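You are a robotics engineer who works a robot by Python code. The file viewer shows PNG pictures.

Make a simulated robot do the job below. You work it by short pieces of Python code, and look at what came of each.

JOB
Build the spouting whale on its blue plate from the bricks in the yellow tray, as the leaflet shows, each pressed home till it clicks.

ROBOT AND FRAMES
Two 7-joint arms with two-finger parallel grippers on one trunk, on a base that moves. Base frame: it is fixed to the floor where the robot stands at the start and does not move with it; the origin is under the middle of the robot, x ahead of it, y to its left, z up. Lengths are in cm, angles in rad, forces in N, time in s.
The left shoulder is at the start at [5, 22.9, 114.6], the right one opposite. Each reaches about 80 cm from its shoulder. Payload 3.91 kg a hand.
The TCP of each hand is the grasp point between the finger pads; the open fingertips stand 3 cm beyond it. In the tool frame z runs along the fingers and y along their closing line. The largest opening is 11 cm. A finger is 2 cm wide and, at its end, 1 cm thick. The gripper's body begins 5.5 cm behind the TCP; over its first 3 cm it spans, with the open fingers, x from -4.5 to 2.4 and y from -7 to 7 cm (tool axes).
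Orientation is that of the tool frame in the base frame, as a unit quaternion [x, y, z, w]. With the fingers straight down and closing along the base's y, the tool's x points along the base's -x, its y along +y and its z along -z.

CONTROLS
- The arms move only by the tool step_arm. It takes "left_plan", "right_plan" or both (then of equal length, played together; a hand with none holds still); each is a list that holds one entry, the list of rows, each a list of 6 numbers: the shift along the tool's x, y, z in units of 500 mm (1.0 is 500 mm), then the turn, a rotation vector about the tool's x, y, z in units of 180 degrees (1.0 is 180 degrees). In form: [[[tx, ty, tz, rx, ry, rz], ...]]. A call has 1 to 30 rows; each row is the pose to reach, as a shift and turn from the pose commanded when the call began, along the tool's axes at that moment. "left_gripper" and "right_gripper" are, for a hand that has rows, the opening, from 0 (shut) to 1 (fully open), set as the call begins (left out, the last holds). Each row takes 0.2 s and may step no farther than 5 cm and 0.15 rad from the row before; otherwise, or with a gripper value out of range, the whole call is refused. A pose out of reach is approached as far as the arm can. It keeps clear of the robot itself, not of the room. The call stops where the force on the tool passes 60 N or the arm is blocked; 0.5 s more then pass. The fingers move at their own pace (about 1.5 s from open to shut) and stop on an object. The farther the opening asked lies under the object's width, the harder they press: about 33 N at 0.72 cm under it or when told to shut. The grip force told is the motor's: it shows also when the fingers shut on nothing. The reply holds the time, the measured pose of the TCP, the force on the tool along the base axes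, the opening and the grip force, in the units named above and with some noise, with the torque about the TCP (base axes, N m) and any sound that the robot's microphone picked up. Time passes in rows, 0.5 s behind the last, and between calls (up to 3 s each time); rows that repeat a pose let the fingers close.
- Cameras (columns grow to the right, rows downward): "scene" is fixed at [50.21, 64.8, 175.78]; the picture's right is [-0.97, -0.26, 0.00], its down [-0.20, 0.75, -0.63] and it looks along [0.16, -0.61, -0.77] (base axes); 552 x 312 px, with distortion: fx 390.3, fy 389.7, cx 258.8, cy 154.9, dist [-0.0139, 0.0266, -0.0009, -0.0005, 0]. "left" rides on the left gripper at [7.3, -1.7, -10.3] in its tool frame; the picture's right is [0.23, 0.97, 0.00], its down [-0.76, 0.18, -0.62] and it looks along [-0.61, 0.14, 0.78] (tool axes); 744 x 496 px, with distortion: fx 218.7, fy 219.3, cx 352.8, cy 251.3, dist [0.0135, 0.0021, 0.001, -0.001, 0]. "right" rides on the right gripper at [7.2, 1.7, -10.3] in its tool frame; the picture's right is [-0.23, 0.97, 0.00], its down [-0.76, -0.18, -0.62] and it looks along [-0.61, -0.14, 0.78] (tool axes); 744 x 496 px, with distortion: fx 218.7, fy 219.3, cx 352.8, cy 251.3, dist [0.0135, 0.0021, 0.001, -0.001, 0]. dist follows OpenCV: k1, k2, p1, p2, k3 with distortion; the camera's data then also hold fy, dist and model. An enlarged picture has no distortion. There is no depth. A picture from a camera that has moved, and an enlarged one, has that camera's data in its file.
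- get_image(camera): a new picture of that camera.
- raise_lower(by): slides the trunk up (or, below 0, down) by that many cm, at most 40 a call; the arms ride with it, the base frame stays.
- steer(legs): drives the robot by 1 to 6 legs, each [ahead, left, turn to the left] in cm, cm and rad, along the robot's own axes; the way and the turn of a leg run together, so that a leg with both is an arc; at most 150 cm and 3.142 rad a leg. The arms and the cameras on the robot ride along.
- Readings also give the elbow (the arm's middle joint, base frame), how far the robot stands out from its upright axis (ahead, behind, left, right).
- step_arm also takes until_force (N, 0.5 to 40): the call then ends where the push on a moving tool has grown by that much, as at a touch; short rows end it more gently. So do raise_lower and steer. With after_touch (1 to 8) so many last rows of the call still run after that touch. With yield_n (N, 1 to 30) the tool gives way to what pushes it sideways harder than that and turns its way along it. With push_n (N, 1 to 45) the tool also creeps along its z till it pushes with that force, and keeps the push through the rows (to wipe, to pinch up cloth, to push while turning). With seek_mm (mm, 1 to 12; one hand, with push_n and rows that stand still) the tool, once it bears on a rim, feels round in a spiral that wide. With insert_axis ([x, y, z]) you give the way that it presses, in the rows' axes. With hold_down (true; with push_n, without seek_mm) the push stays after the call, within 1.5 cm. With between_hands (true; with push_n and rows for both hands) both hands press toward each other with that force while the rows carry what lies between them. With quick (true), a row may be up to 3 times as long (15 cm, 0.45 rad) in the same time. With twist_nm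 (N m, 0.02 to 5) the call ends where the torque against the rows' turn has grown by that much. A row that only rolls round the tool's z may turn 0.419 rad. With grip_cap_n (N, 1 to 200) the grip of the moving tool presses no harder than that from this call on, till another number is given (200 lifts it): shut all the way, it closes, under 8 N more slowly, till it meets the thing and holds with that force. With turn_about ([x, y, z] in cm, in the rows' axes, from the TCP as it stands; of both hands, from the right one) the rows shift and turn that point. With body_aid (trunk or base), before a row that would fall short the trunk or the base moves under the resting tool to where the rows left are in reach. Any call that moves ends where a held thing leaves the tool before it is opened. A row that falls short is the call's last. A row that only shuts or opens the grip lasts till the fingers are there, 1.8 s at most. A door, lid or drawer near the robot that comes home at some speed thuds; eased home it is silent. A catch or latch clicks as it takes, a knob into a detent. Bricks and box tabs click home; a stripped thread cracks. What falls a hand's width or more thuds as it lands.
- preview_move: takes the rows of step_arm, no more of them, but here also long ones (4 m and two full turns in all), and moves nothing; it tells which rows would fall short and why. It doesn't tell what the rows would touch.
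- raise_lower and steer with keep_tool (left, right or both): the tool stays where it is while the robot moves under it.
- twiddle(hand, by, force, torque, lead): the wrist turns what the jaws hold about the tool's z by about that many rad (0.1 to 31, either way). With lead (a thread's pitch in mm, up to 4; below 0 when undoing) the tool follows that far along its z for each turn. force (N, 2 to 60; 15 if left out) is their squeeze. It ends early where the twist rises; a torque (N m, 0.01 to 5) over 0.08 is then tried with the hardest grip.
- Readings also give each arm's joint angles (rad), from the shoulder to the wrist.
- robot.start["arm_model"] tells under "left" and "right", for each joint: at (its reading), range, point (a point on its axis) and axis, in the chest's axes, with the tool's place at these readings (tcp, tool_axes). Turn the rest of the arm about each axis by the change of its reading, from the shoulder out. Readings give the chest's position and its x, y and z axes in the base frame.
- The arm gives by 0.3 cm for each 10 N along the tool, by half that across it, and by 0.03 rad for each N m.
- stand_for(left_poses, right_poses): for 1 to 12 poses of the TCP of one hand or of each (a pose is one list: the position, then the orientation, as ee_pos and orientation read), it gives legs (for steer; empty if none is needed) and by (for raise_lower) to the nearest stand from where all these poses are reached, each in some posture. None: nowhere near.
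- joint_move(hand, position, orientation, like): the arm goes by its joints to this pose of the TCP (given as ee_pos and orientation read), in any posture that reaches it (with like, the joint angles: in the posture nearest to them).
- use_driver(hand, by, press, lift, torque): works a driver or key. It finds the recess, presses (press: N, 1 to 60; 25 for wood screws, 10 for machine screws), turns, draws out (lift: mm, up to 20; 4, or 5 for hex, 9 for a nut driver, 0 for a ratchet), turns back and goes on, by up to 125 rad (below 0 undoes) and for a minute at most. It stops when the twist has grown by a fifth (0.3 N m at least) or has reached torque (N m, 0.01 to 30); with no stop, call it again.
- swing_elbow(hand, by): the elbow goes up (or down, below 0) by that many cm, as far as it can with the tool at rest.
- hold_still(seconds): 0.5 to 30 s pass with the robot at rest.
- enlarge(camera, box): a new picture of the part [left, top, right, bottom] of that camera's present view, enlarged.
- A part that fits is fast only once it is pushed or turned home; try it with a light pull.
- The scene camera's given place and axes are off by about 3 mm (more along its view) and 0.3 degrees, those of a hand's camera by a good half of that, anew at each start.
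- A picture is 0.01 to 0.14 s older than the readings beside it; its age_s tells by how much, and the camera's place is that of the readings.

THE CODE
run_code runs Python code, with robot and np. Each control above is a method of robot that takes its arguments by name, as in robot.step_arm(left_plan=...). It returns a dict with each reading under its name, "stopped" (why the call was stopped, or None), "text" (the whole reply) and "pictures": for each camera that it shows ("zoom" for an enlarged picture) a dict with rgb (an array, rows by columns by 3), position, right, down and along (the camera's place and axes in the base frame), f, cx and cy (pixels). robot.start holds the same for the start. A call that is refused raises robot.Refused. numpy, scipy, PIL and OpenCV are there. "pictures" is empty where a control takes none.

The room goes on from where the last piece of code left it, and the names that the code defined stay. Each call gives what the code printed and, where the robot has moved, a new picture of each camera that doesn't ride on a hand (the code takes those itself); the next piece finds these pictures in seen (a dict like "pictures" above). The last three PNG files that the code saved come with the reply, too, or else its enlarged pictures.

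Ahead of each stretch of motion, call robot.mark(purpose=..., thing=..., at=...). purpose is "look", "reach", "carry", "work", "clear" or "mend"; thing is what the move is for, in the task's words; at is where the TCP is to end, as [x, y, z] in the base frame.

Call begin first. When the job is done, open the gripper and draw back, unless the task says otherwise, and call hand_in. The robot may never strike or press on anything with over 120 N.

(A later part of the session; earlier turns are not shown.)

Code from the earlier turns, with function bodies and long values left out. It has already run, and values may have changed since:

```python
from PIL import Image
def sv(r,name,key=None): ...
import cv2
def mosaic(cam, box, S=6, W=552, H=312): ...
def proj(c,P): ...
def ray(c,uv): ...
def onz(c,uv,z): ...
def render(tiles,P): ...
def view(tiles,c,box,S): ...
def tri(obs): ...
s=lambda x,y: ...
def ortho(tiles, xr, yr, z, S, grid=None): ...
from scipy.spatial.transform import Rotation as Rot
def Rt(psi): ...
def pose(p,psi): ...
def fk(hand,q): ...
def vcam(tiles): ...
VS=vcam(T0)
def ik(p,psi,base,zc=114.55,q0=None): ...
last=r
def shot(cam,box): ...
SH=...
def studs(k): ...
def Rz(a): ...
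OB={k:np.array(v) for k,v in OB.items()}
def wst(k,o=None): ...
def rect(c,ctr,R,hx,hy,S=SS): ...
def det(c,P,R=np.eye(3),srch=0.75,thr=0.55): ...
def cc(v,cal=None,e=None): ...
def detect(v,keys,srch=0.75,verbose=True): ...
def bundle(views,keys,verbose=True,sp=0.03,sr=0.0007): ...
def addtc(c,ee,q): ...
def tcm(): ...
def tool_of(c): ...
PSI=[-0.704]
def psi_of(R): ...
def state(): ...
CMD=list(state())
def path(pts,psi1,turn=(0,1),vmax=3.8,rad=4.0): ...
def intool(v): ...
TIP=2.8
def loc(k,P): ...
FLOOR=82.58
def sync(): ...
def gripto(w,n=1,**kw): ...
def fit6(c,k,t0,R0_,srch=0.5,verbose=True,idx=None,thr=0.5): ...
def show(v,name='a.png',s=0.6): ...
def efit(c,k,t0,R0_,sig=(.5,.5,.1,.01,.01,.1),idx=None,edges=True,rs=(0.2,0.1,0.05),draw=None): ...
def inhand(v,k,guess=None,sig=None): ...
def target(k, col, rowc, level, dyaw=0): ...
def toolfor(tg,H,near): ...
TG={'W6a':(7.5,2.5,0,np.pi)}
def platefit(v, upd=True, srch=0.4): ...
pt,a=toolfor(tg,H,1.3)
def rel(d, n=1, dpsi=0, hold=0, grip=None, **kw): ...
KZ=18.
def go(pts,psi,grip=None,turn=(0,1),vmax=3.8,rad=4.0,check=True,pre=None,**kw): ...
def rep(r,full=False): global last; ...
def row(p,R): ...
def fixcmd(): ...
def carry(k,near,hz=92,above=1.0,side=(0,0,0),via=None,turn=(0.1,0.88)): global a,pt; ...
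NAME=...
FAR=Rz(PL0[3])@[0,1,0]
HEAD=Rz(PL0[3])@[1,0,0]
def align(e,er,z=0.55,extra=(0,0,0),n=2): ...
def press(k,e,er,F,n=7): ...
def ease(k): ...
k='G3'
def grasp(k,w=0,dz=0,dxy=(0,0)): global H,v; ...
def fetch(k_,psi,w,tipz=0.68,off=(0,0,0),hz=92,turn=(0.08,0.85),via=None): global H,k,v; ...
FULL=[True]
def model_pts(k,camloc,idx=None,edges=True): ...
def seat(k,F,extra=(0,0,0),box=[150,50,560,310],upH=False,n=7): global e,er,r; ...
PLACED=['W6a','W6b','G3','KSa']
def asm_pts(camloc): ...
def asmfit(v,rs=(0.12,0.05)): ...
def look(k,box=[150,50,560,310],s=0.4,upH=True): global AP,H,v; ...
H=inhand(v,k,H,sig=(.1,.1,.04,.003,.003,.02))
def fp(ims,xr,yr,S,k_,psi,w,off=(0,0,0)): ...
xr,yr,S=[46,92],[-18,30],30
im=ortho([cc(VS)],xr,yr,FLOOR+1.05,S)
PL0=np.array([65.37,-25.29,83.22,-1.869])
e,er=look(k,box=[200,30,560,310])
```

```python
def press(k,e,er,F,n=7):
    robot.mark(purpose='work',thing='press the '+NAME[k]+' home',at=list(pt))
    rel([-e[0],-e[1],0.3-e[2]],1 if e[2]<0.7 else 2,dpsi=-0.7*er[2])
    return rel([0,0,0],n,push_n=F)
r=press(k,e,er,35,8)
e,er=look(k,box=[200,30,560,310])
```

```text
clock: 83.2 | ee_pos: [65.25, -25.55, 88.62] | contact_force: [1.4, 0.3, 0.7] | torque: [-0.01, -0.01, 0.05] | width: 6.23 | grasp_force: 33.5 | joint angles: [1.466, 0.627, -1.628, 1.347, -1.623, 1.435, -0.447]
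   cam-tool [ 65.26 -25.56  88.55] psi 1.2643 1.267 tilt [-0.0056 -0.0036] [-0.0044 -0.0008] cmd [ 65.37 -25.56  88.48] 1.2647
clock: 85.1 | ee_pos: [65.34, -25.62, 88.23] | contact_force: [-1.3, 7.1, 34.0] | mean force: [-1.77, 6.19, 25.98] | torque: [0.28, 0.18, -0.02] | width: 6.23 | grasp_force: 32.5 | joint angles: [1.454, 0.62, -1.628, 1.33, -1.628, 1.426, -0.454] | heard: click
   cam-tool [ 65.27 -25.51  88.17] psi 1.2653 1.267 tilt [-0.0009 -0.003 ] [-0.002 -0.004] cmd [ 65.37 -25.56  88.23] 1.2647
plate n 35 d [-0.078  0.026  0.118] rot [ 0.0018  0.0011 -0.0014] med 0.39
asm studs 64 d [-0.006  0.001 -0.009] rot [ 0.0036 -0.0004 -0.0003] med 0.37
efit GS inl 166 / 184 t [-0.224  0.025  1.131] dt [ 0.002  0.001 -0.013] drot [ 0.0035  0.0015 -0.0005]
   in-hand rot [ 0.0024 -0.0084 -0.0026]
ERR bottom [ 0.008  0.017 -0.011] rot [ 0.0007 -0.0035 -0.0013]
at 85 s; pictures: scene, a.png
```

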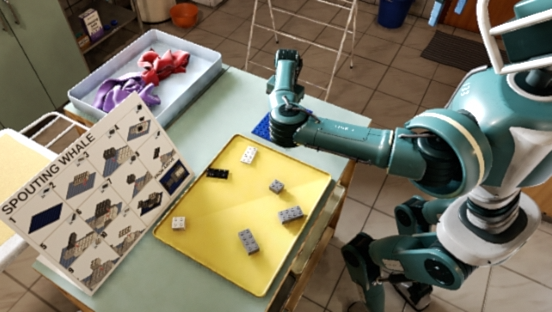

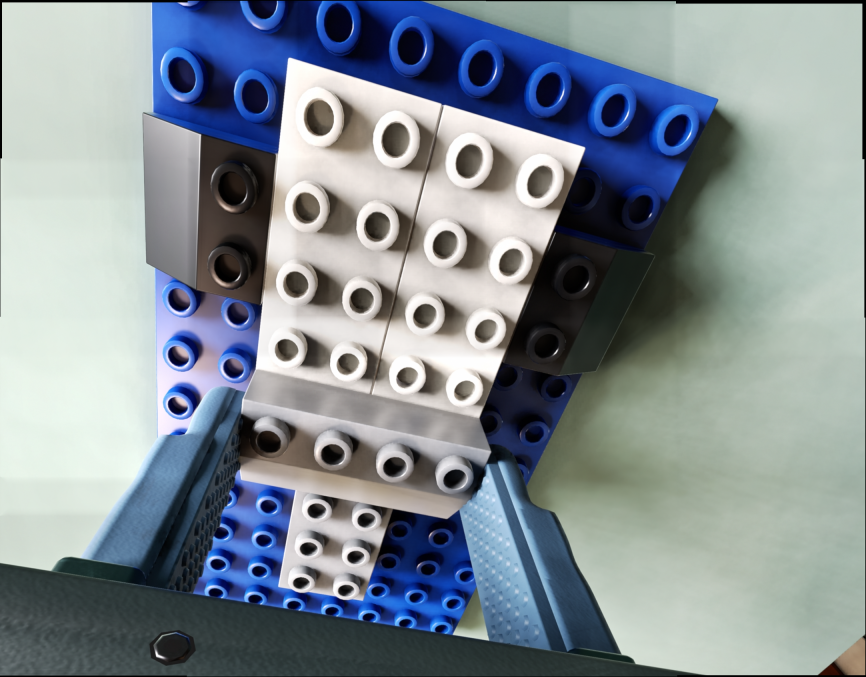

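```python
PLACED.append('GS'); ease(k)
fetch('G4b',OB['G4b'][3],7.3,tipz=0.8,turn=(0.1,0.85),hz=92.8)
```

```text
clock: 85.8 | ee_pos: [65.35, -25.63, 88.23] | contact_force: [-0.8, 1.6, 6.6] | torque: [-0.01, -0.03, 0.06] | width: 6.23 | grasp_force: 32.9 | joint angles: [1.459, 0.627, -1.628, 1.346, -1.63, 1.428, -0.445]
   cam-tool [ 65.27 -25.52  88.17] psi 1.2651 1.267 tilt [-0.0011 -0.0027] [-0.002 -0.004] cmd [ 65.37 -25.56  89.82] 1.2647
clock: 90.2 | ee_pos: [64.24, 20.16, 86.22] | contact_force: [0.2, 0.1, 0.2] | torque: [-0.01, 0.04, -0.01] | width: 7.34 | grasp_force: 0.1 | joint angles: [1.433, 1.922, -1.787, 1.894, -1.635, 1.232, -0.171]
   cam-tool [64.31 20.17 86.12] psi 2.2888 2.2903 tilt [-0.004  -0.0002] [-0.0063  0.0007] cmd [64.31 20.19 86.18] 2.2902
efit G4b inl 246 / 283 t [-0.028 -0.006  1.315] dt [-0.016  0.01   0.093] drot [-0.0008  0.0003  0.002 ]
   in-hand rot [ 0.0039  0.0027 -0.0035]
at 90 s; pictures: scene, a.png
```

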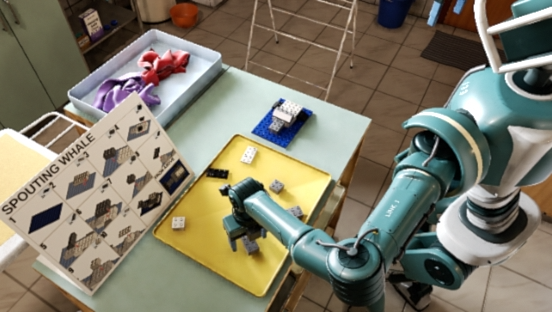

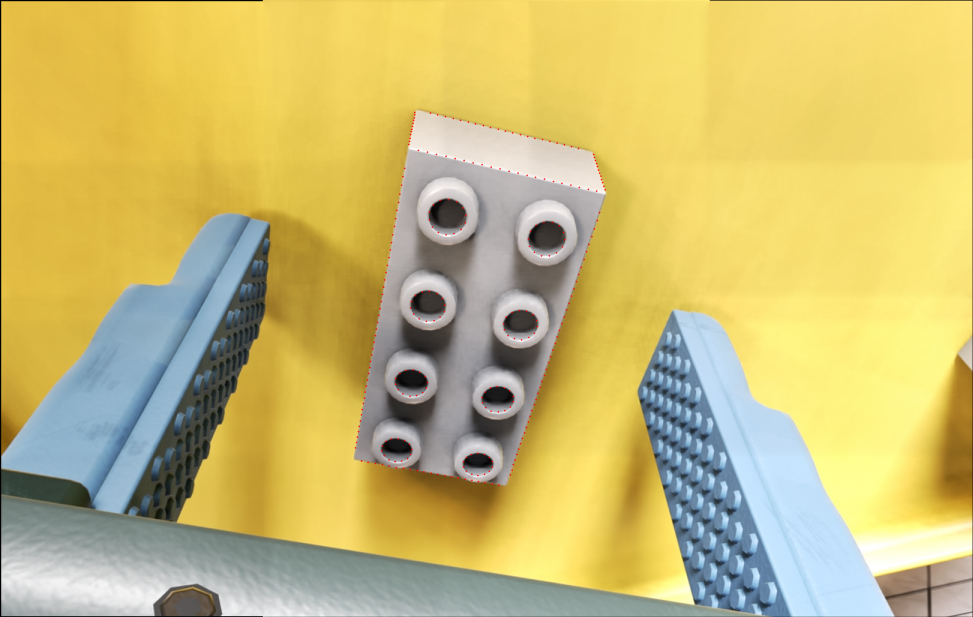

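```python
TG['G4b']=(8.5,2.5,1,np.pi)
grasp(k); assert 2.8<last['left_width']<3.3
CMD[1]=Rot.from_rotvec([0,0.003,0]).as_matrix()@CMD[1]
carry(k,1.274,hz=93.2,above=0.95,side=0.5*HEAD)
e,er=look(k,box=[200,50,560,310])
```

```text
clock: 91.2 | ee_pos: [64.24, 20.16, 86.22] | contact_force: [0.0, -0.2, -0.6] | mean force: [0.07, 0.21, -0.03] | torque: [-0.01, 0.01, 0.01] | width: 3.03 | grasp_force: 32.3 | joint angles: [1.433, 1.922, -1.787, 1.894, -1.635, 1.232, -0.171]
   cam-tool [64.3  20.16 86.11] psi 2.2884 2.2877 tilt [-0.0038 -0.0002] [-0.0055  0.0025] cmd [64.31 20.19 86.18] 2.2902
efit G4b inl 206 / 283 t [-0.042  0.026  1.294] dt [-0.014  0.026 -0.021] drot [ 0.001  -0.0001  0.0004]
   in-hand rot [ 0.0029  0.0026 -0.0038]
clock: 95.2 | ee_pos: [65.42, -30.91, 89.4] | contact_force: [0.0, 0.1, -0.4] | torque: [0.02, -0.02, -0.02] | width: 3.03 | grasp_force: 33.0 | joint angles: [1.452, 0.438, -1.571, 1.114, -1.642, 1.48, -0.489]
   cam-tool [ 65.3  -30.95  89.34] psi 1.268 1.2698 tilt [-0.0042  0.0024] [-0.0024  0.0032] cmd [ 65.36 -30.87  89.3 ] 1.2688
plate n 13 d [-0.057 -0.057 -0.006] rot [ 0.0024  0.0044 -0.0043] med 0.27
asm studs 25 d [-0.001 -0.002  0.023] rot [ 0.003  -0.0001 -0.0012] med 0.32
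efit G4b inl 219 / 283 t [-0.035  0.02   1.293] dt [ 0.007 -0.006 -0.001] drot [ 0.0015 -0.003   0.0001]
   in-hand rot [ 0.0014 -0.0004 -0.004 ]
ERR bottom [-0.124 -0.494  0.981] rot [-0.0005  0.0027  0.0049]
at 95 s; pictures: scene, b.png, a.png
```

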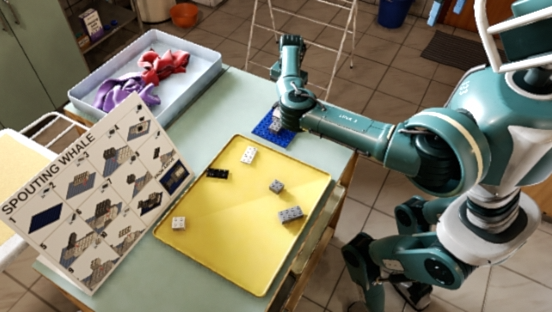

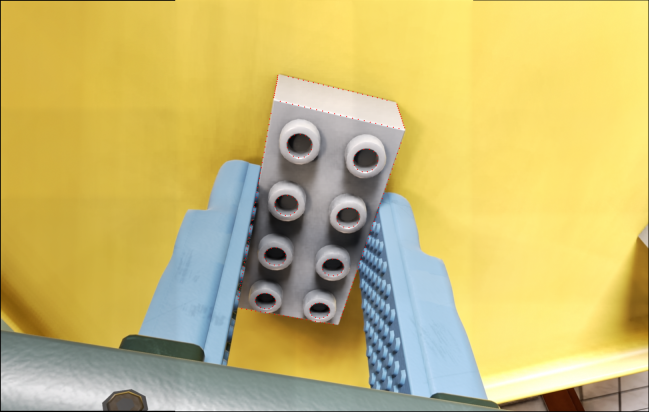

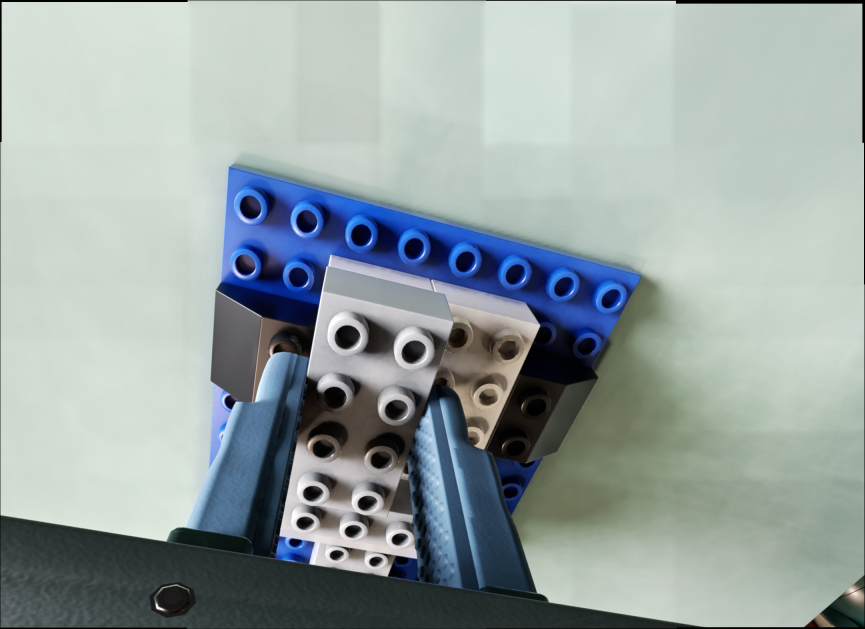

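```python
seat(k,35,0.02*HEAD,box=[240,90,500,310],n=8)
```

```text
clock: 95.9 | ee_pos: [65.42, -30.42, 88.88] | contact_force: [-0.3, -0.7, -0.9] | torque: [0.02, 0.01, 0.01] | width: 3.03 | grasp_force: 33.5 | joint angles: [1.443, 0.452, -1.574, 1.127, -1.648, 1.471, -0.489]
   cam-tool [ 65.43 -30.43  88.84] psi 1.267 1.2698 tilt [-0.0031  0.0021] [-0.0024  0.0032] cmd [ 65.47 -30.4   88.87] 1.2653
plate n 14 d [0.032 0.054 0.016] rot [ 0.0021  0.0021 -0.0005] med 0.35
asm studs 26 d [-0.004  0.     0.003] rot [ 0.0016 -0.0007 -0.0008] med 0.32
ERR bottom [-0.02  -0.027  0.486] rot [0.0005 0.0023 0.0041]
clock: 96.4 | ee_pos: [65.64, -30.36, 88.73] | contact_force: [0.8, -1.1, 0.9] | torque: [-0.02, -0.03, 0.01] | width: 3.03 | grasp_force: 32.9 | joint angles: [1.442, 0.452, -1.574, 1.122, -1.648, 1.471, -0.501]
   cam-tool [ 65.61 -30.51  88.75] psi 1.2601 1.2614 tilt [-0.0027  0.0003] [-0.0024  0.0032] cmd [ 65.49 -30.37  88.69] 1.2625
clock: 98.1 | ee_pos: [65.63, -30.37, 88.69] | contact_force: [-0.5, 5.2, 34.6] | mean force: [-0.69, 3.61, 26.14] | torque: [0.31, 0.19, -0.01] | width: 3.03 | grasp_force: 33.0 | joint angles: [1.436, 0.45, -1.573, 1.115, -1.655, 1.463, -0.506]
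   cam-tool [ 65.58 -30.47  88.76] psi 1.2618 1.2598 tilt [ 0.0043 -0.0054] [ 0.0052 -0.0037] cmd [ 65.49 -30.37  88.69] 1.2625
plate n 13 d [ 0.05  -0.094  0.029] rot [0.0023 0.0026 0.0036] med 0.29
asm studs 26 d [-0.002 -0.004  0.018] rot [ 0.0011 -0.0014 -0.0015] med 0.3
efit G4b inl 186 / 238 t [-0.011  0.005  1.228] dt [ 0.023 -0.016 -0.065] drot [ 0.0068 -0.0015 -0.0019]
   in-hand rot [-0.0054 -0.0019 -0.0021]
ERR bottom [ 0.092 -0.017  0.422] rot [-0.003   0.0017 -0.006 ]
at 98 s; pictures: scene, a.png
```

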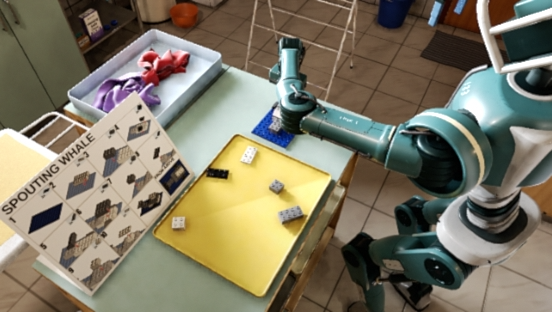

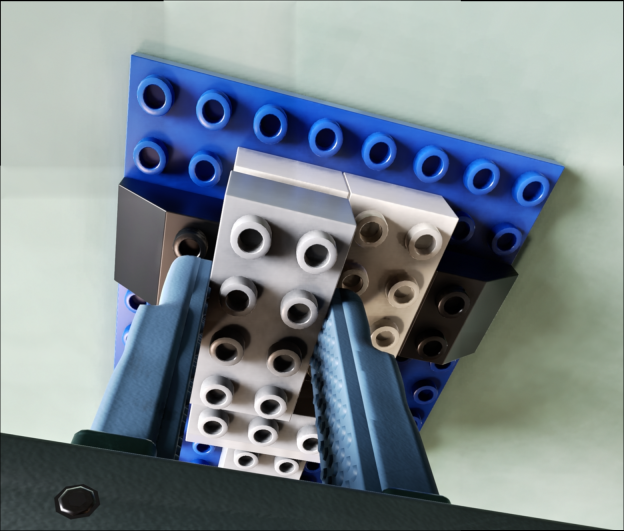

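```python
robot.mark(purpose='mend',thing='centre the grey 2x4 brick on its studs',at=list(pt))
up=(34.6-1.5)/17.5
rows=[row(CMD[0]+[0,0,up*0.6],CMD[1]),row(CMD[0]+[0,0,up],CMD[1]),row(CMD[0]+[-0.09,0.015,up],Rz(0.004)@CMD[1])]
r=robot.step_arm(left_plan=[rows]); CMD[0]=CMD[0]+[-0.09,0.015,0]; CMD[1]=Rz(0.004)@CMD[1]; rep(r)
e,er=look(k,box=[240,90,500,310])
```

```text
clock: 99.2 | ee_pos: [65.55, -30.45, 88.66] | contact_force: [0.7, 0.8, -0.2] | torque: [-0.06, 0.01, 0.03] | width: 3.03 | grasp_force: 32.9 | joint angles: [1.438, 0.457, -1.574, 1.134, -1.653, 1.464, -0.492]
   cam-tool [ 65.43 -30.35  88.5 ] psi 1.2635 1.2598 tilt [-0.0007 -0.0015] [ 0.0012 -0.0016] cmd [ 65.4  -30.36  88.69] 1.2665
plate n 11 d [-0.071  0.134 -0.13 ] rot [ 0.0012  0.0028 -0.0041] med 0.3
asm studs 26 d [0.002 0.002 0.013] rot [ 0.0018 -0.0009 -0.0014] med 0.37
efit G4b inl 221 / 283 t [-0.027  0.005  1.256] dt [-0.016 -0.     0.028] drot [ 0.0046 -0.0053  0.0005]
   in-hand rot [-0.01   -0.0072 -0.0025]
ERR bottom [0.004 0.011 0.269] rot [0.0066 0.0091 0.0003]
at 99 s; pictures: scene, a.png
```

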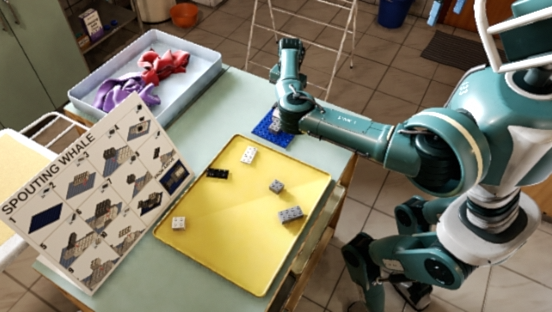

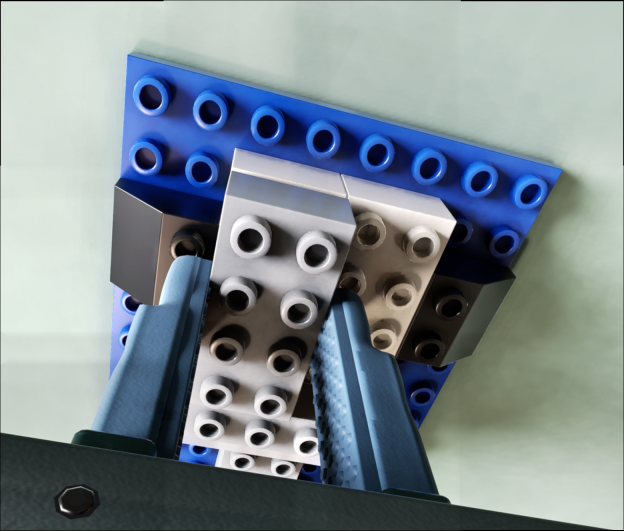

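```python
robot.mark(purpose='work',thing='press the grey 2x4 brick home',at=list(pt))
r=rel([0,0,0],8,push_n=35)
e,er=look(k,box=[240,90,500,310])
```

```text
clock: 100.9 | ee_pos: [65.4, -30.47, 88.33] | contact_force: [-2.5, 8.2, 35.3] | mean force: [-1.83, 5.47, 24.39] | torque: [0.3, 0.17, 0.01] | width: 3.03 | grasp_force: 33.2 | joint angles: [1.429, 0.449, -1.574, 1.119, -1.66, 1.456, -0.501] | heard: click
   cam-tool [ 65.47 -30.44  88.43] psi 1.2603 1.2626 tilt [ 0.0059 -0.0048] [ 0.0052 -0.0037] cmd [ 65.4  -30.36  88.33] 1.2665
plate n 11 d [ 0.089 -0.107  0.222] rot [ 0.002   0.0022 -0.0039] med 0.26
asm studs 25 d [-0.001 -0.002  0.007] rot [ 0.0011 -0.0005 -0.0011] med 0.32
efit G4b inl 232 / 283 t [-0.035  0.01   1.256] dt [-0.008  0.005 -0.   ] drot [0.0012 0.0013 0.0013]
   in-hand rot [-0.0112 -0.0059 -0.0039]
ERR bottom [-0.004  0.019 -0.021] rot [0.0031 0.0035 0.0019]
at 101 s; pictures: scene, a.png
```

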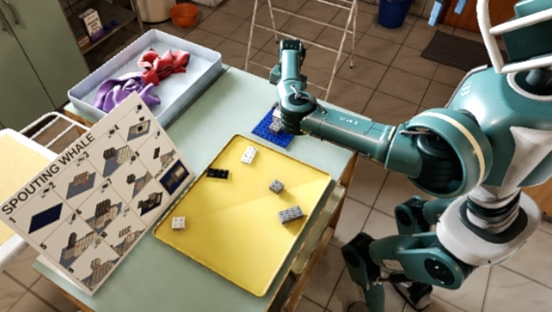

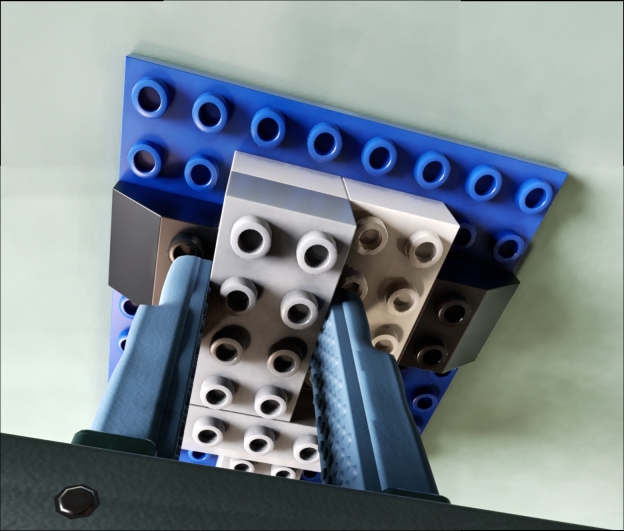

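```python
PLACED.append('G4b')
def ease(k):
    robot.mark(purpose='clear',thing=NAME[k],at=list(pt+[0,0,4]))
    F=last['left_contact_force'][2]
    if F>6: rel([0,0,(F-3)/18.5],2 if F>25 else 1)
    OB['PL']=PL0.copy(); p,a_=toolfor(target(k,*TG[k]),H,PSI[0]); OB[k]=target(k,*TG[k])
    CMD[0]=p-[0,0,max(0,last['left_contact_force'][2])/KZ]
ease(k)
fetch('G4a',OB['G4a'][3]+1.5*np.pi,7.6,tipz=1.55,turn=(0.1,0.85),hz=92.8)
```

```text
clock: 101.6 | ee_pos: [65.42, -30.5, 88.34] | contact_force: [-1.0, 2.2, 6.2] | torque: [-0.06, -0.1, -0.01] | width: 3.03 | grasp_force: 32.9 | joint angles: [1.433, 0.457, -1.574, 1.138, -1.662, 1.457, -0.49]
   cam-tool [ 65.49 -30.48  88.43] psi 1.2601 1.2626 tilt [ 0.0054 -0.0051] [ 0.0052 -0.0037] cmd [ 65.4  -30.36  90.08] 1.2665
clock: 105.4 | ee_pos: [55.39, 9.62, 87.03] | contact_force: [-0.7, 0.3, 0.7] | torque: [-0.04, 0.03, -0.02] | width: 7.58 | grasp_force: 0.1 | joint angles: [1.316, 1.85, -1.707, 2.316, -1.789, 1.246, 0.258]
   cam-tool [55.47  9.66 86.91] psi 2.1937 2.1964 tilt [0.0039 0.0019] [0.0018 0.0036] cmd [55.5   9.58 86.93] 2.1943
efit G4a inl 259 / 304 t [0.059 0.023 2.077] dt [-0.018 -0.004  0.063] drot [ 0.0051 -0.0016  0.0024]
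   in-hand rot [-0.0059  0.0044 -0.0031]
at 105 s; pictures: scene, a.png
```

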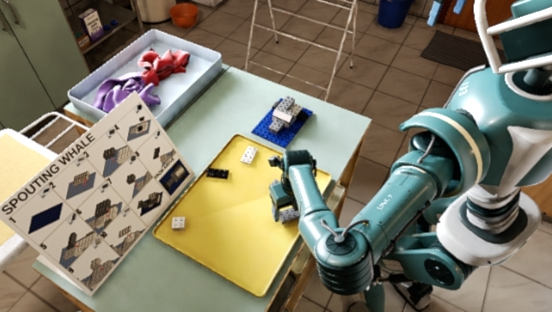

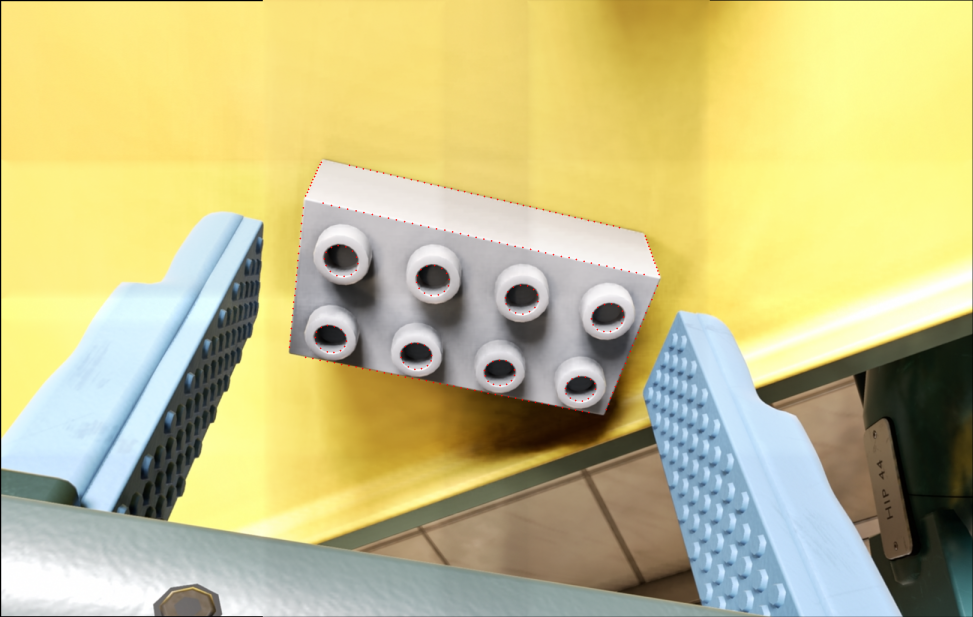

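```python
TG['G4a']=(8.5,4.5,1,0)
grasp(k,w=5.9)
```

```text
clock: 106.2 | ee_pos: [55.39, 9.63, 87.05] | contact_force: [1.2, -0.1, 1.0] | mean force: [0.05, 0.15, -0.01] | torque: [0.0, -0.02, -0.02] | width: 6.29 | grasp_force: 16.1 | joint angles: [1.316, 1.85, -1.707, 2.318, -1.789, 1.246, 0.258]
   cam-tool [55.46  9.67 86.93] psi 2.1939 2.1964 tilt [0.0041 0.002 ] [0.0018 0.0036] cmd [55.5   9.58 86.93] 2.1943
efit G4a inl 236 / 304 t [0.053 0.023 2.095] dt [-0.006  0.023  0.018] drot [ 0.003  -0.0019  0.0006]
   in-hand rot [-0.0077  0.0074 -0.0037]
at 106 s; pictures: scene, b.png
```

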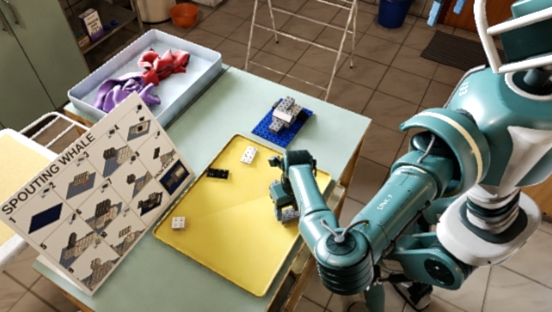

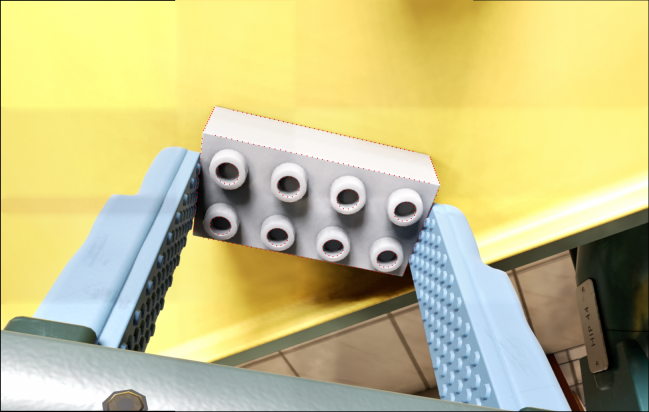

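```python
carry(k,2.845,hz=94,above=1.3,side=0.4*HEAD-0.4*FAR)
e,er=look(k,box=[130,30,560,310])
```

```text
clock: 109.6 | ee_pos: [62.0, -29.72, 90.45] | contact_force: [-0.5, -0.4, -0.5] | torque: [0.0, -0.03, -0.02] | width: 6.28 | grasp_force: 16.0 | joint angles: [1.449, 0.51, -1.541, 1.326, -1.667, 1.517, 1.22]
   cam-tool [ 62.02 -29.66  90.41] psi 2.8383 2.8405 tilt [0.0021 0.0007] [0.0003 0.002 ] cmd [ 61.89 -29.64  90.45] 2.8397
plate n 37 d [ 0.035 -0.018 -0.001] rot [ 0.0017  0.0014 -0.0089] med 0.29
asm studs 51 d [-0.009  0.004 -0.003] rot [ 0.0009  0.0001 -0.0002] med 0.27
efit G4a inl 232 / 304 t [0.058 0.019 2.093] dt [ 0.005 -0.004 -0.002] drot [ 0.0072  0.0011 -0.0025]
   in-hand rot [-0.0067  0.0146 -0.0012]
ERR bottom [-0.312 -0.317  1.27 ] rot [-0.011  -0.0141  0.0052]
at 110 s; pictures: scene, a.png
```

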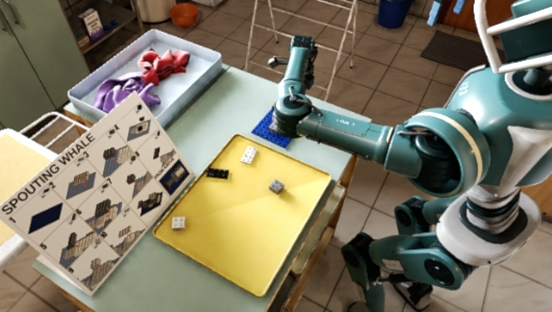

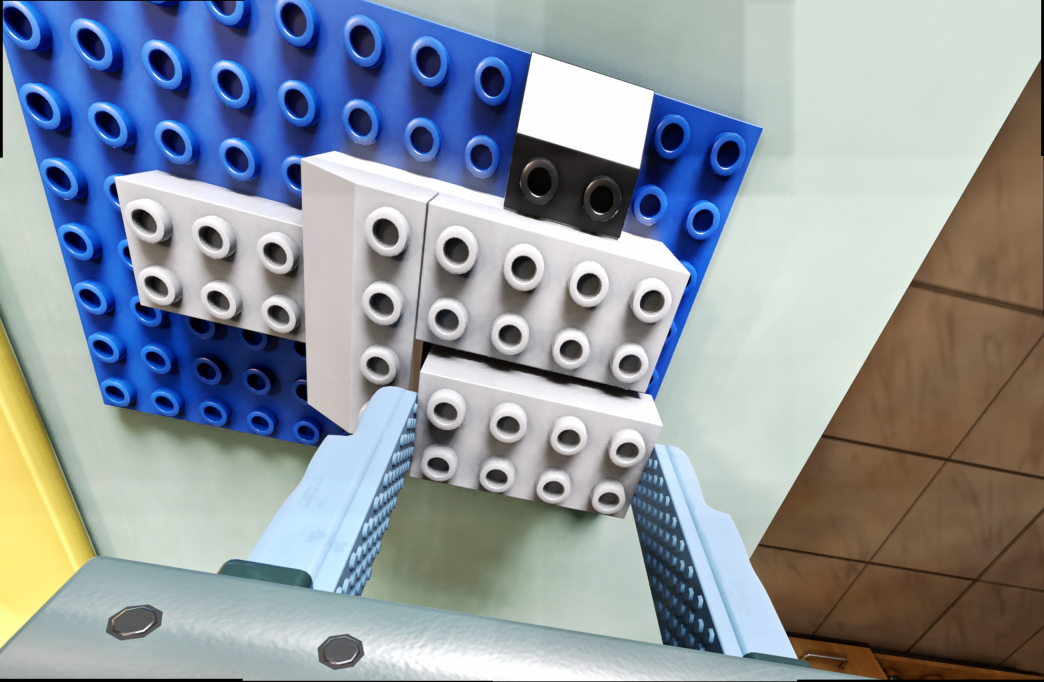

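```python
align(e,er*0.7,z=0.82)
e,er=look(k,box=[130,30,560,310])
```

```text
clock: 110.4 | ee_pos: [62.31, -29.45, 89.89] | contact_force: [-0.5, -0.2, 0.4] | torque: [0.0, 0.02, 0.0] | width: 6.28 | grasp_force: 15.9 | joint angles: [1.442, 0.517, -1.545, 1.325, -1.67, 1.508, 1.211]
   cam-tool [ 62.3  -29.45  89.96] psi 2.839 2.8405 tilt [0.0012 0.0001] [0.0003 0.002 ] cmd [ 62.2  -29.32  90.01] 2.8361
plate n 34 d [ 0.024 -0.081  0.056] rot [0.0011 0.0017 0.0012] med 0.22
asm studs 51 d [-0.008  0.004 -0.004] rot [ 0.0004  0.0009 -0.0002] med 0.26
efit G4a inl 187 / 304 t [0.062 0.019 2.084] dt [ 0.004  0.001 -0.009] drot [ 0.001  -0.0004  0.0015]
   in-hand rot [-0.007   0.0156 -0.0026]
ERR bottom [-0.061 -0.03   0.766] rot [-0.0117 -0.0149  0.0062]
at 110 s; pictures: scene, a.png
```

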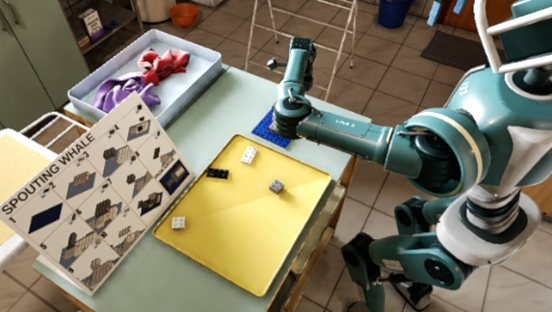

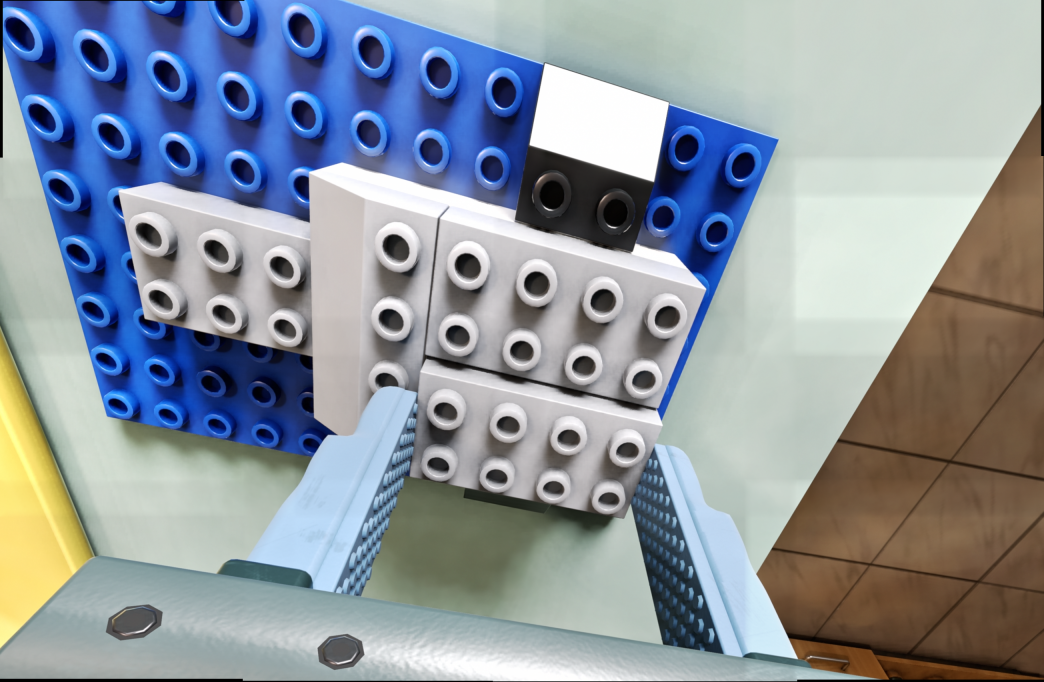

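```python
rel([0.09,0.03,0],1,dpsi=-0.003)
e,er=look(k,box=[130,30,560,310])
```

```text
clock: 111.0 | ee_pos: [62.24, -29.34, 90.07] | contact_force: [-0.4, -0.2, 0.0] | torque: [0.0, 0.02, 0.01] | width: 6.28 | grasp_force: 16.0 | joint angles: [1.442, 0.518, -1.545, 1.321, -1.67, 1.508, 1.208]
   cam-tool [ 62.4  -29.36  89.98] psi 2.8377 2.8405 tilt [0.0017 0.0023] [0.0003 0.002 ] cmd [ 62.29 -29.29  90.01] 2.8331
plate n 37 d [ 0.001  0.049 -0.028] rot [ 0.0033  0.0021 -0.0005] med 0.26
asm studs 51 d [-0.009  0.005 -0.003] rot [ 0.0026  0.0011 -0.0002] med 0.28
efit G4a inl 176 / 304 t [0.06 0.02 2.08] dt [-0.002  0.    -0.004] drot [0.0037 0.0004 0.0004]
   in-hand rot [-0.0066  0.0193 -0.0031]
ERR bottom [0.045 0.013 0.823] rot [-0.0124 -0.0191  0.0057]
at 111 s; pictures: scene, a.png
```

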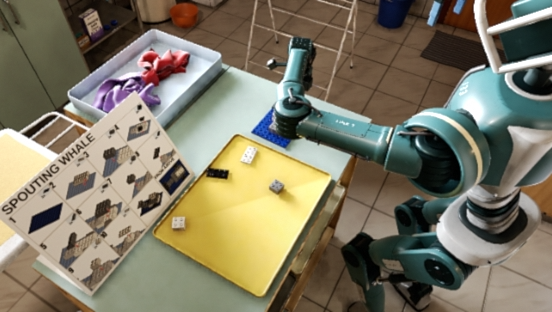

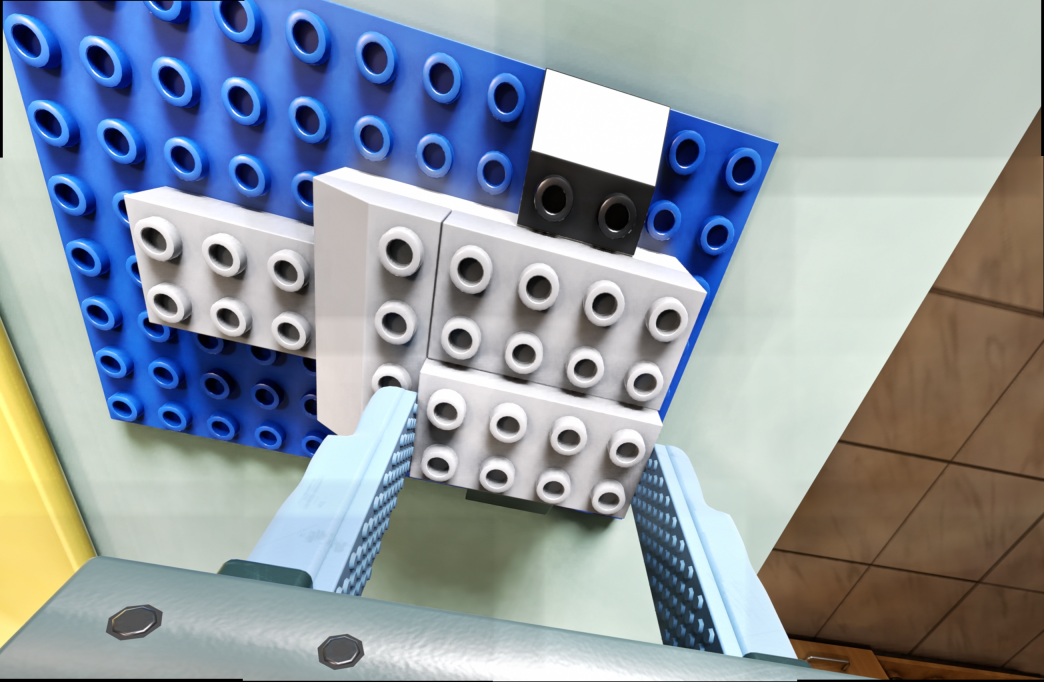

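```python
gripto(6.8)
H=(H[0]+[0,0,0.5],np.round(H[1]))
FULL[0]=False
v=shot('left',[220,130,490,300]); H=inhand(v,k,H,sig=(.2,.2,.2,.02,.02,.03))
e,er=look(k,box=[130,30,560,310]); FULL[0]=True
show({'rgb':v['drawn'][700:1500,800:2000]},'b.png',0.8)
```

```text
clock: 111.8 | ee_pos: [62.26, -29.33, 90.07] | contact_force: [0.6, 0.1, -1.1] | mean force: [-0.15, -0.07, -0.27] | torque: [-0.01, 0.01, -0.03] | width: 6.76 | grasp_force: 0.1 | joint angles: [1.442, 0.518, -1.545, 1.321, -1.67, 1.508, 1.203]
   cam-tool [ 62.33 -29.38  89.98] psi 2.8334 2.8343 tilt [ 0.0007 -0.0001] [ 0.002  -0.0003] cmd [ 62.29 -29.29  90.01] 2.8331
efit G4a inl 195 / 238 t [0.077 0.087 2.561] dt [ 0.017  0.068 -0.019] drot [-0.0101  0.0087  0.0017]
   in-hand rot [ 0.0087 -0.0101 -0.0017]
plate n 36 d [-0.093 -0.029 -0.004] rot [0.0014 0.0028 0.0011] med 0.32
asm studs 51 d [-0.009  0.005 -0.001] rot [ 0.0004  0.0017 -0.0002] med 0.34
efit G4a inl 196 / 238 t [0.08  0.085 2.556] dt [ 0.003 -0.002 -0.005] drot [ 0.0005 -0.0002 -0.0003]
   in-hand rot [ 0.0085 -0.0096 -0.0014]
ERR bottom [0.006 0.004 0.344] rot [ 0.0105  0.0042 -0.0015]
at 112 s; pictures: scene, a.png, b.png
```

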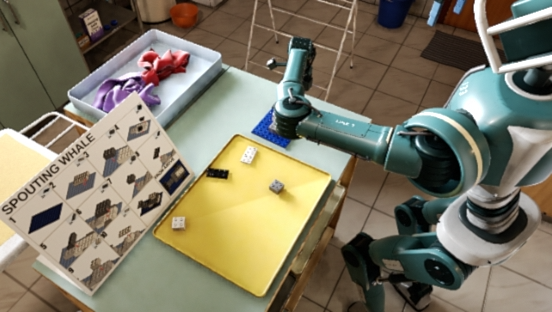

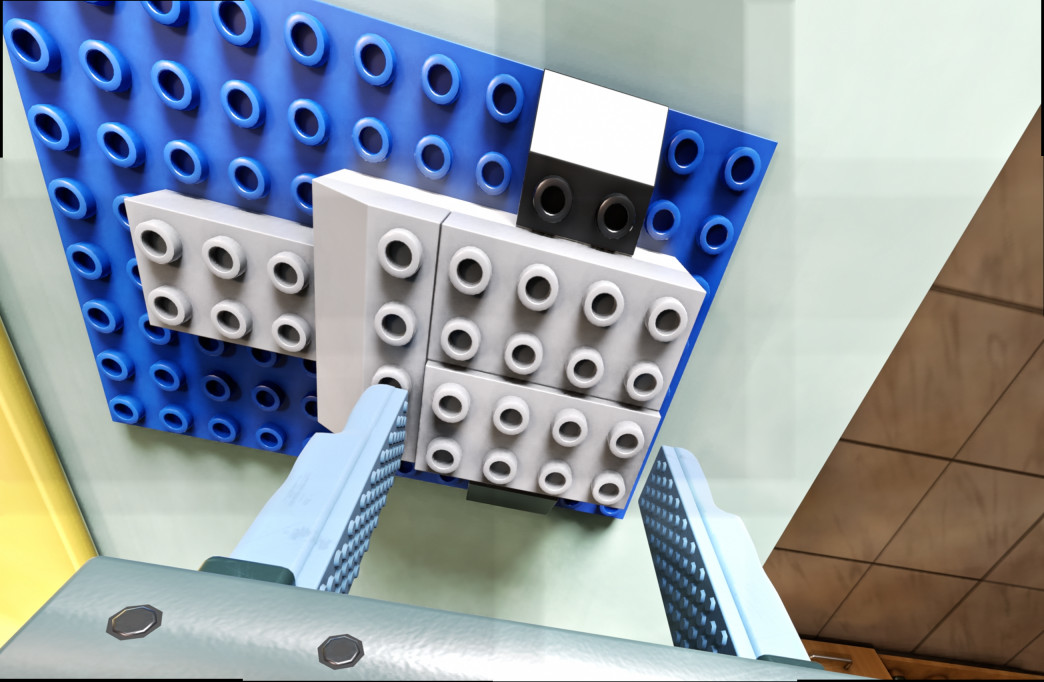

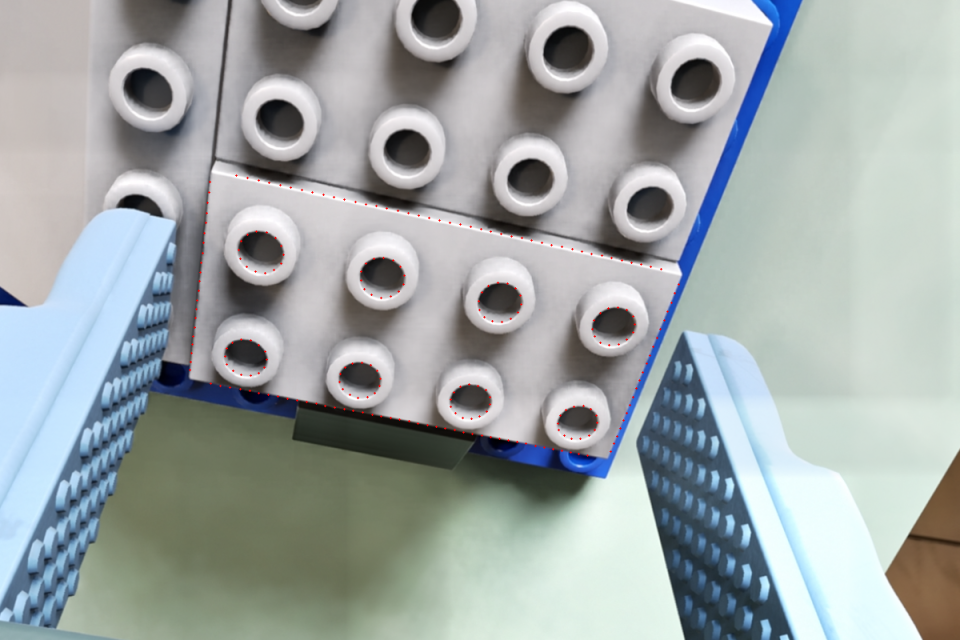

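```python
robot.mark(purpose='work',thing='press the second grey 2x4 brick home',at=list(CMD[0]))
d=CMD[1]@np.r_[H[0][:2],0]
rel(d+[0,0,0.8],1)
rel([0,0,-0.45],4,grip=4.0)
r=rel([0,0,0],8,push_n=35)
H=(np.array([0,0,TIP]),np.round(H[1]))
FULL[0]=False
v=shot('left',[220,130,490,300]); H=inhand(v,k,H,sig=(.2,.2,.2,.02,.02,.03))
e,er=look(k,box=[130,30,560,310]); FULL[0]=True
```

```text
clock: 112.4 | ee_pos: [62.5, -29.41, 90.8] | contact_force: [-0.2, 0.0, -0.1] | torque: [0.02, -0.01, 0.01] | width: 6.76 | grasp_force: 0.0 | joint angles: [1.456, 0.517, -1.538, 1.321, -1.663, 1.524, 1.203]
   cam-tool [ 62.46 -29.47  90.77] psi 2.8333 2.8343 tilt [0.003  0.0015] [ 0.002  -0.0003] cmd [ 62.34 -29.39  90.81] 2.8331
clock: 113.3 | ee_pos: [62.32, -29.48, 90.42] | contact_force: [-0.3, 0.7, 0.3] | torque: [0.0, 0.01, 0.0] | width: 3.99 | grasp_force: 0.1 | joint angles: [1.449, 0.515, -1.541, 1.319, -1.667, 1.517, 1.201]
   cam-tool [ 62.4  -29.49  90.35] psi 2.8318 2.8343 tilt [0.0023 0.0001] [ 0.002  -0.0003] cmd [ 62.34 -29.39  90.36] 2.8331
clock: 115.2 | ee_pos: [62.45, -29.47, 89.92] | contact_force: [-1.1, 6.8, 34.9] | mean force: [-0.68, 5.28, 24.71] | torque: [0.31, 0.13, -0.01] | width: 4.0 | grasp_force: 0.7 | joint angles: [1.436, 0.508, -1.543, 1.304, -1.677, 1.504, 1.194] | heard: click
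   cam-tool [ 62.36 -29.51  89.93] psi 2.8339 2.8323 tilt [ 0.0055 -0.0012] [ 0.004  -0.0006] cmd [ 62.34 -29.39  89.92] 2.8331
efit G4a inl 148 / 238 t [ 0.03  -0.008  2.799] dt [ 0.03  -0.008 -0.001] drot [-0.0043  0.0119 -0.0021]
   in-hand rot [ 0.0119 -0.0043  0.0021]
plate n 37 d [ 0.035 -0.044  0.046] rot [ 0.0016  0.0028 -0.0001] med 0.31
asm studs 54 d [-0.009  0.004 -0.006] rot [ 0.0013  0.0017 -0.0001] med 0.27
efit G4a inl 150 / 238 t [ 0.028 -0.009  2.804] dt [-0.002 -0.002  0.004] drot [ 0.0003 -0.0001 -0.0005]
   in-hand rot [ 0.0118 -0.0039  0.0025]
ERR bottom [0.019 0.018 0.004] rot [ 0.01   -0.0069 -0.0048]
at 115 s; pictures: scene, a.png
```

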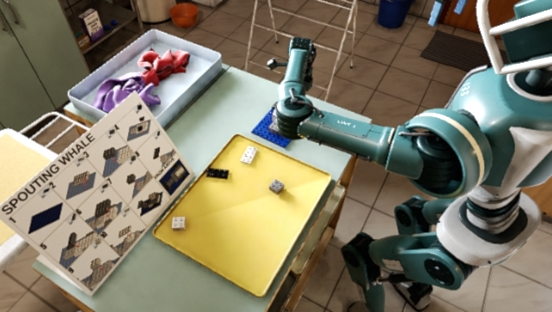

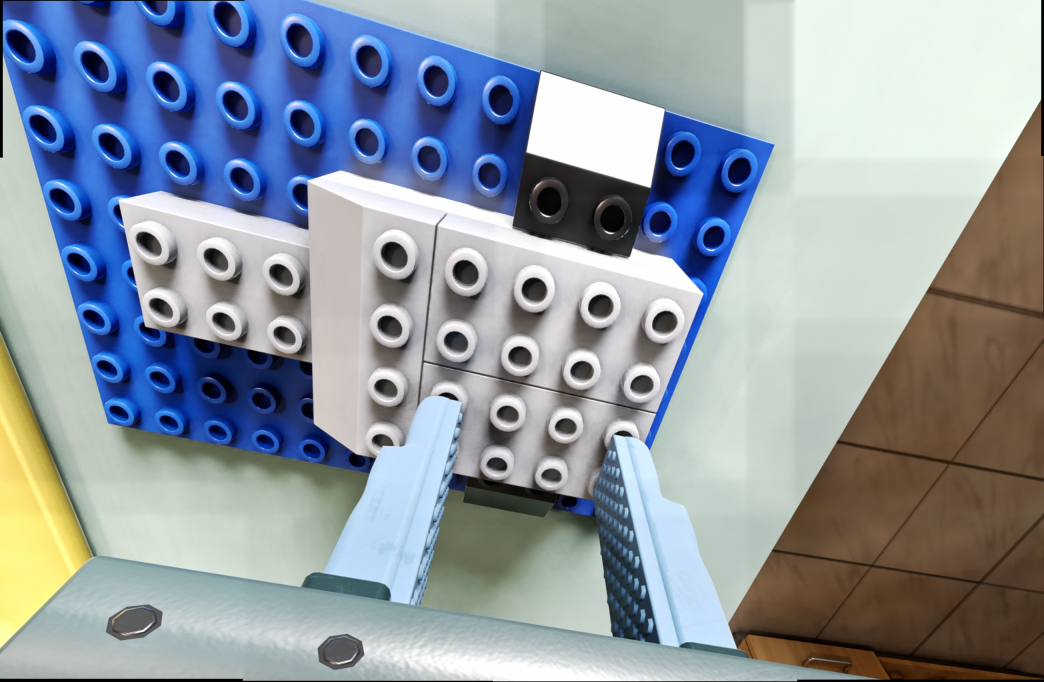

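```python
PLACED.append('G4a'); pt=CMD[0].copy(); ease(k)
fetch('G2',OB['G2'][3]+0.5*np.pi,4.6,tipz=0.45,off=(0,-0.68,0),turn=(0.1,0.85),hz=92.5)
```

```text
clock: 115.9 | ee_pos: [62.42, -29.51, 89.93] | contact_force: [1.0, 0.8, 2.3] | torque: [-0.06, -0.04, 0.02] | width: 3.97 | grasp_force: 0.0 | joint angles: [1.44, 0.513, -1.541, 1.318, -1.674, 1.51, 1.203]
   cam-tool [ 62.34 -29.53  89.78] psi 2.8335 2.8343 tilt [ 0.0036 -0.0004] [ 0.002  -0.0003] cmd [ 62.34 -29.39  91.64] 2.8331
clock: 118.7 | ee_pos: [61.93, 1.32, 85.77] | contact_force: [0.1, 0.7, 0.2] | torque: [-0.02, -0.01, -0.02] | width: 4.54 | grasp_force: 0.1 | joint angles: [1.25, 1.484, -1.571, 2.04, -1.744, 1.299, 0.871]
   cam-tool [61.86  1.31 85.78] psi 2.7261 2.7268 tilt [ 0.0012 -0.0039] [-0.0024 -0.0015] cmd [61.87  1.28 85.83] 2.7245
efit G2 inl 159 / 185 t [-0.749  0.13   0.886] dt [-0.089  0.105  0.012] drot [-0.0053  0.0004  0.0031]
   in-hand rot [ 0.0026  0.0026 -0.0014]
at 119 s; pictures: scene, a.png
```

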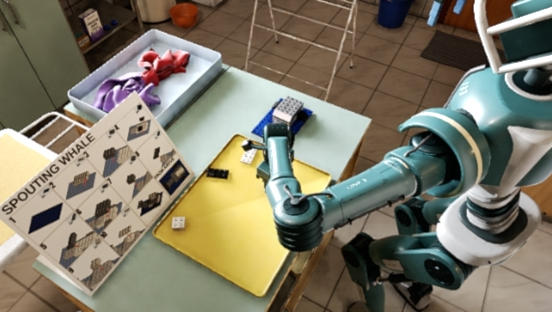

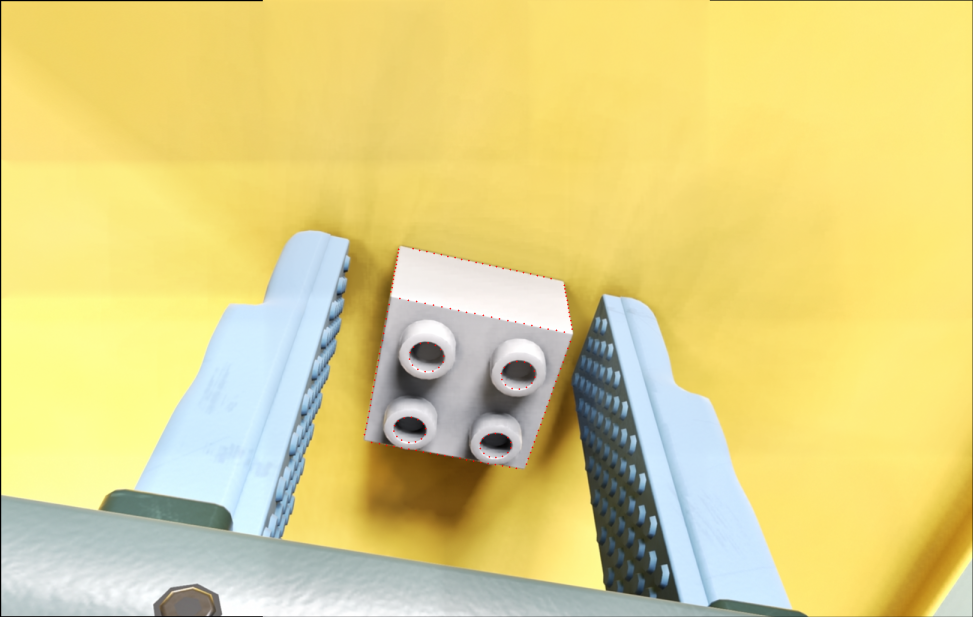

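```python
TG['G2']=(1.5,3.5,1,np.pi/2); PL0=np.array([65.37,-25.33,83.22,-1.873])
grasp(k); assert 2.8<last['left_width']<3.3
carry(k,1.274,hz=92,above=0.85,turn=(0.17,0.87))
e,er=look(k,box=[200,30,560,310])
```

```text
clock: 119.5 | ee_pos: [61.93, 1.31, 85.78] | contact_force: [0.2, 0.1, -1.0] | mean force: [0.11, 0.09, -0.17] | torque: [0.0, -0.01, 0.01] | width: 3.05 | grasp_force: 33.2 | joint angles: [1.251, 1.484, -1.571, 2.04, -1.744, 1.299, 0.871]
   cam-tool [61.85  1.3  85.78] psi 2.7257 2.7244 tilt [ 0.0015 -0.0039] [ 0.0015 -0.0024] cmd [61.87  1.28 85.83] 2.7245
efit G2 inl 129 / 185 t [-0.795  0.043  0.919] dt [-0.045  0.043  0.033] drot [-0.0025 -0.0017  0.003 ]
   in-hand rot [ 0.0043  0.0051 -0.0045]
clock: 122.9 | ee_pos: [67.08, -20.05, 88.76] | contact_force: [-0.3, 0.3, 0.2] | torque: [0.0, 0.02, 0.02] | width: 3.05 | grasp_force: 33.1 | joint angles: [1.422, 0.794, -1.564, 1.471, -1.67, 1.459, -0.487]
   cam-tool [ 66.96 -20.11  88.71] psi 1.2671 1.267 tilt [ 0.0044 -0.0043] [ 0.0068 -0.0025] cmd [ 67.08 -19.99  88.83] 1.2642
plate n 31 d [-0.077 -0.052 -0.053] rot [-0.0019  0.0025 -0.0036] med 0.47
asm studs 44 d [-0.     0.002 -0.032] rot [0.0003 0.0026 0.0002] med 0.4
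efit G2 inl 134 / 185 t [-0.784  0.04   0.926] dt [ 0.011 -0.003  0.007] drot [ 0.0042 -0.      0.0037]
   in-hand rot [ 0.0043  0.001  -0.0082]
ERR bottom [-0.046 -0.097  0.81 ] rot [-0.0068 -0.0107  0.01  ]
at 123 s; pictures: scene, b.png, a.png
```

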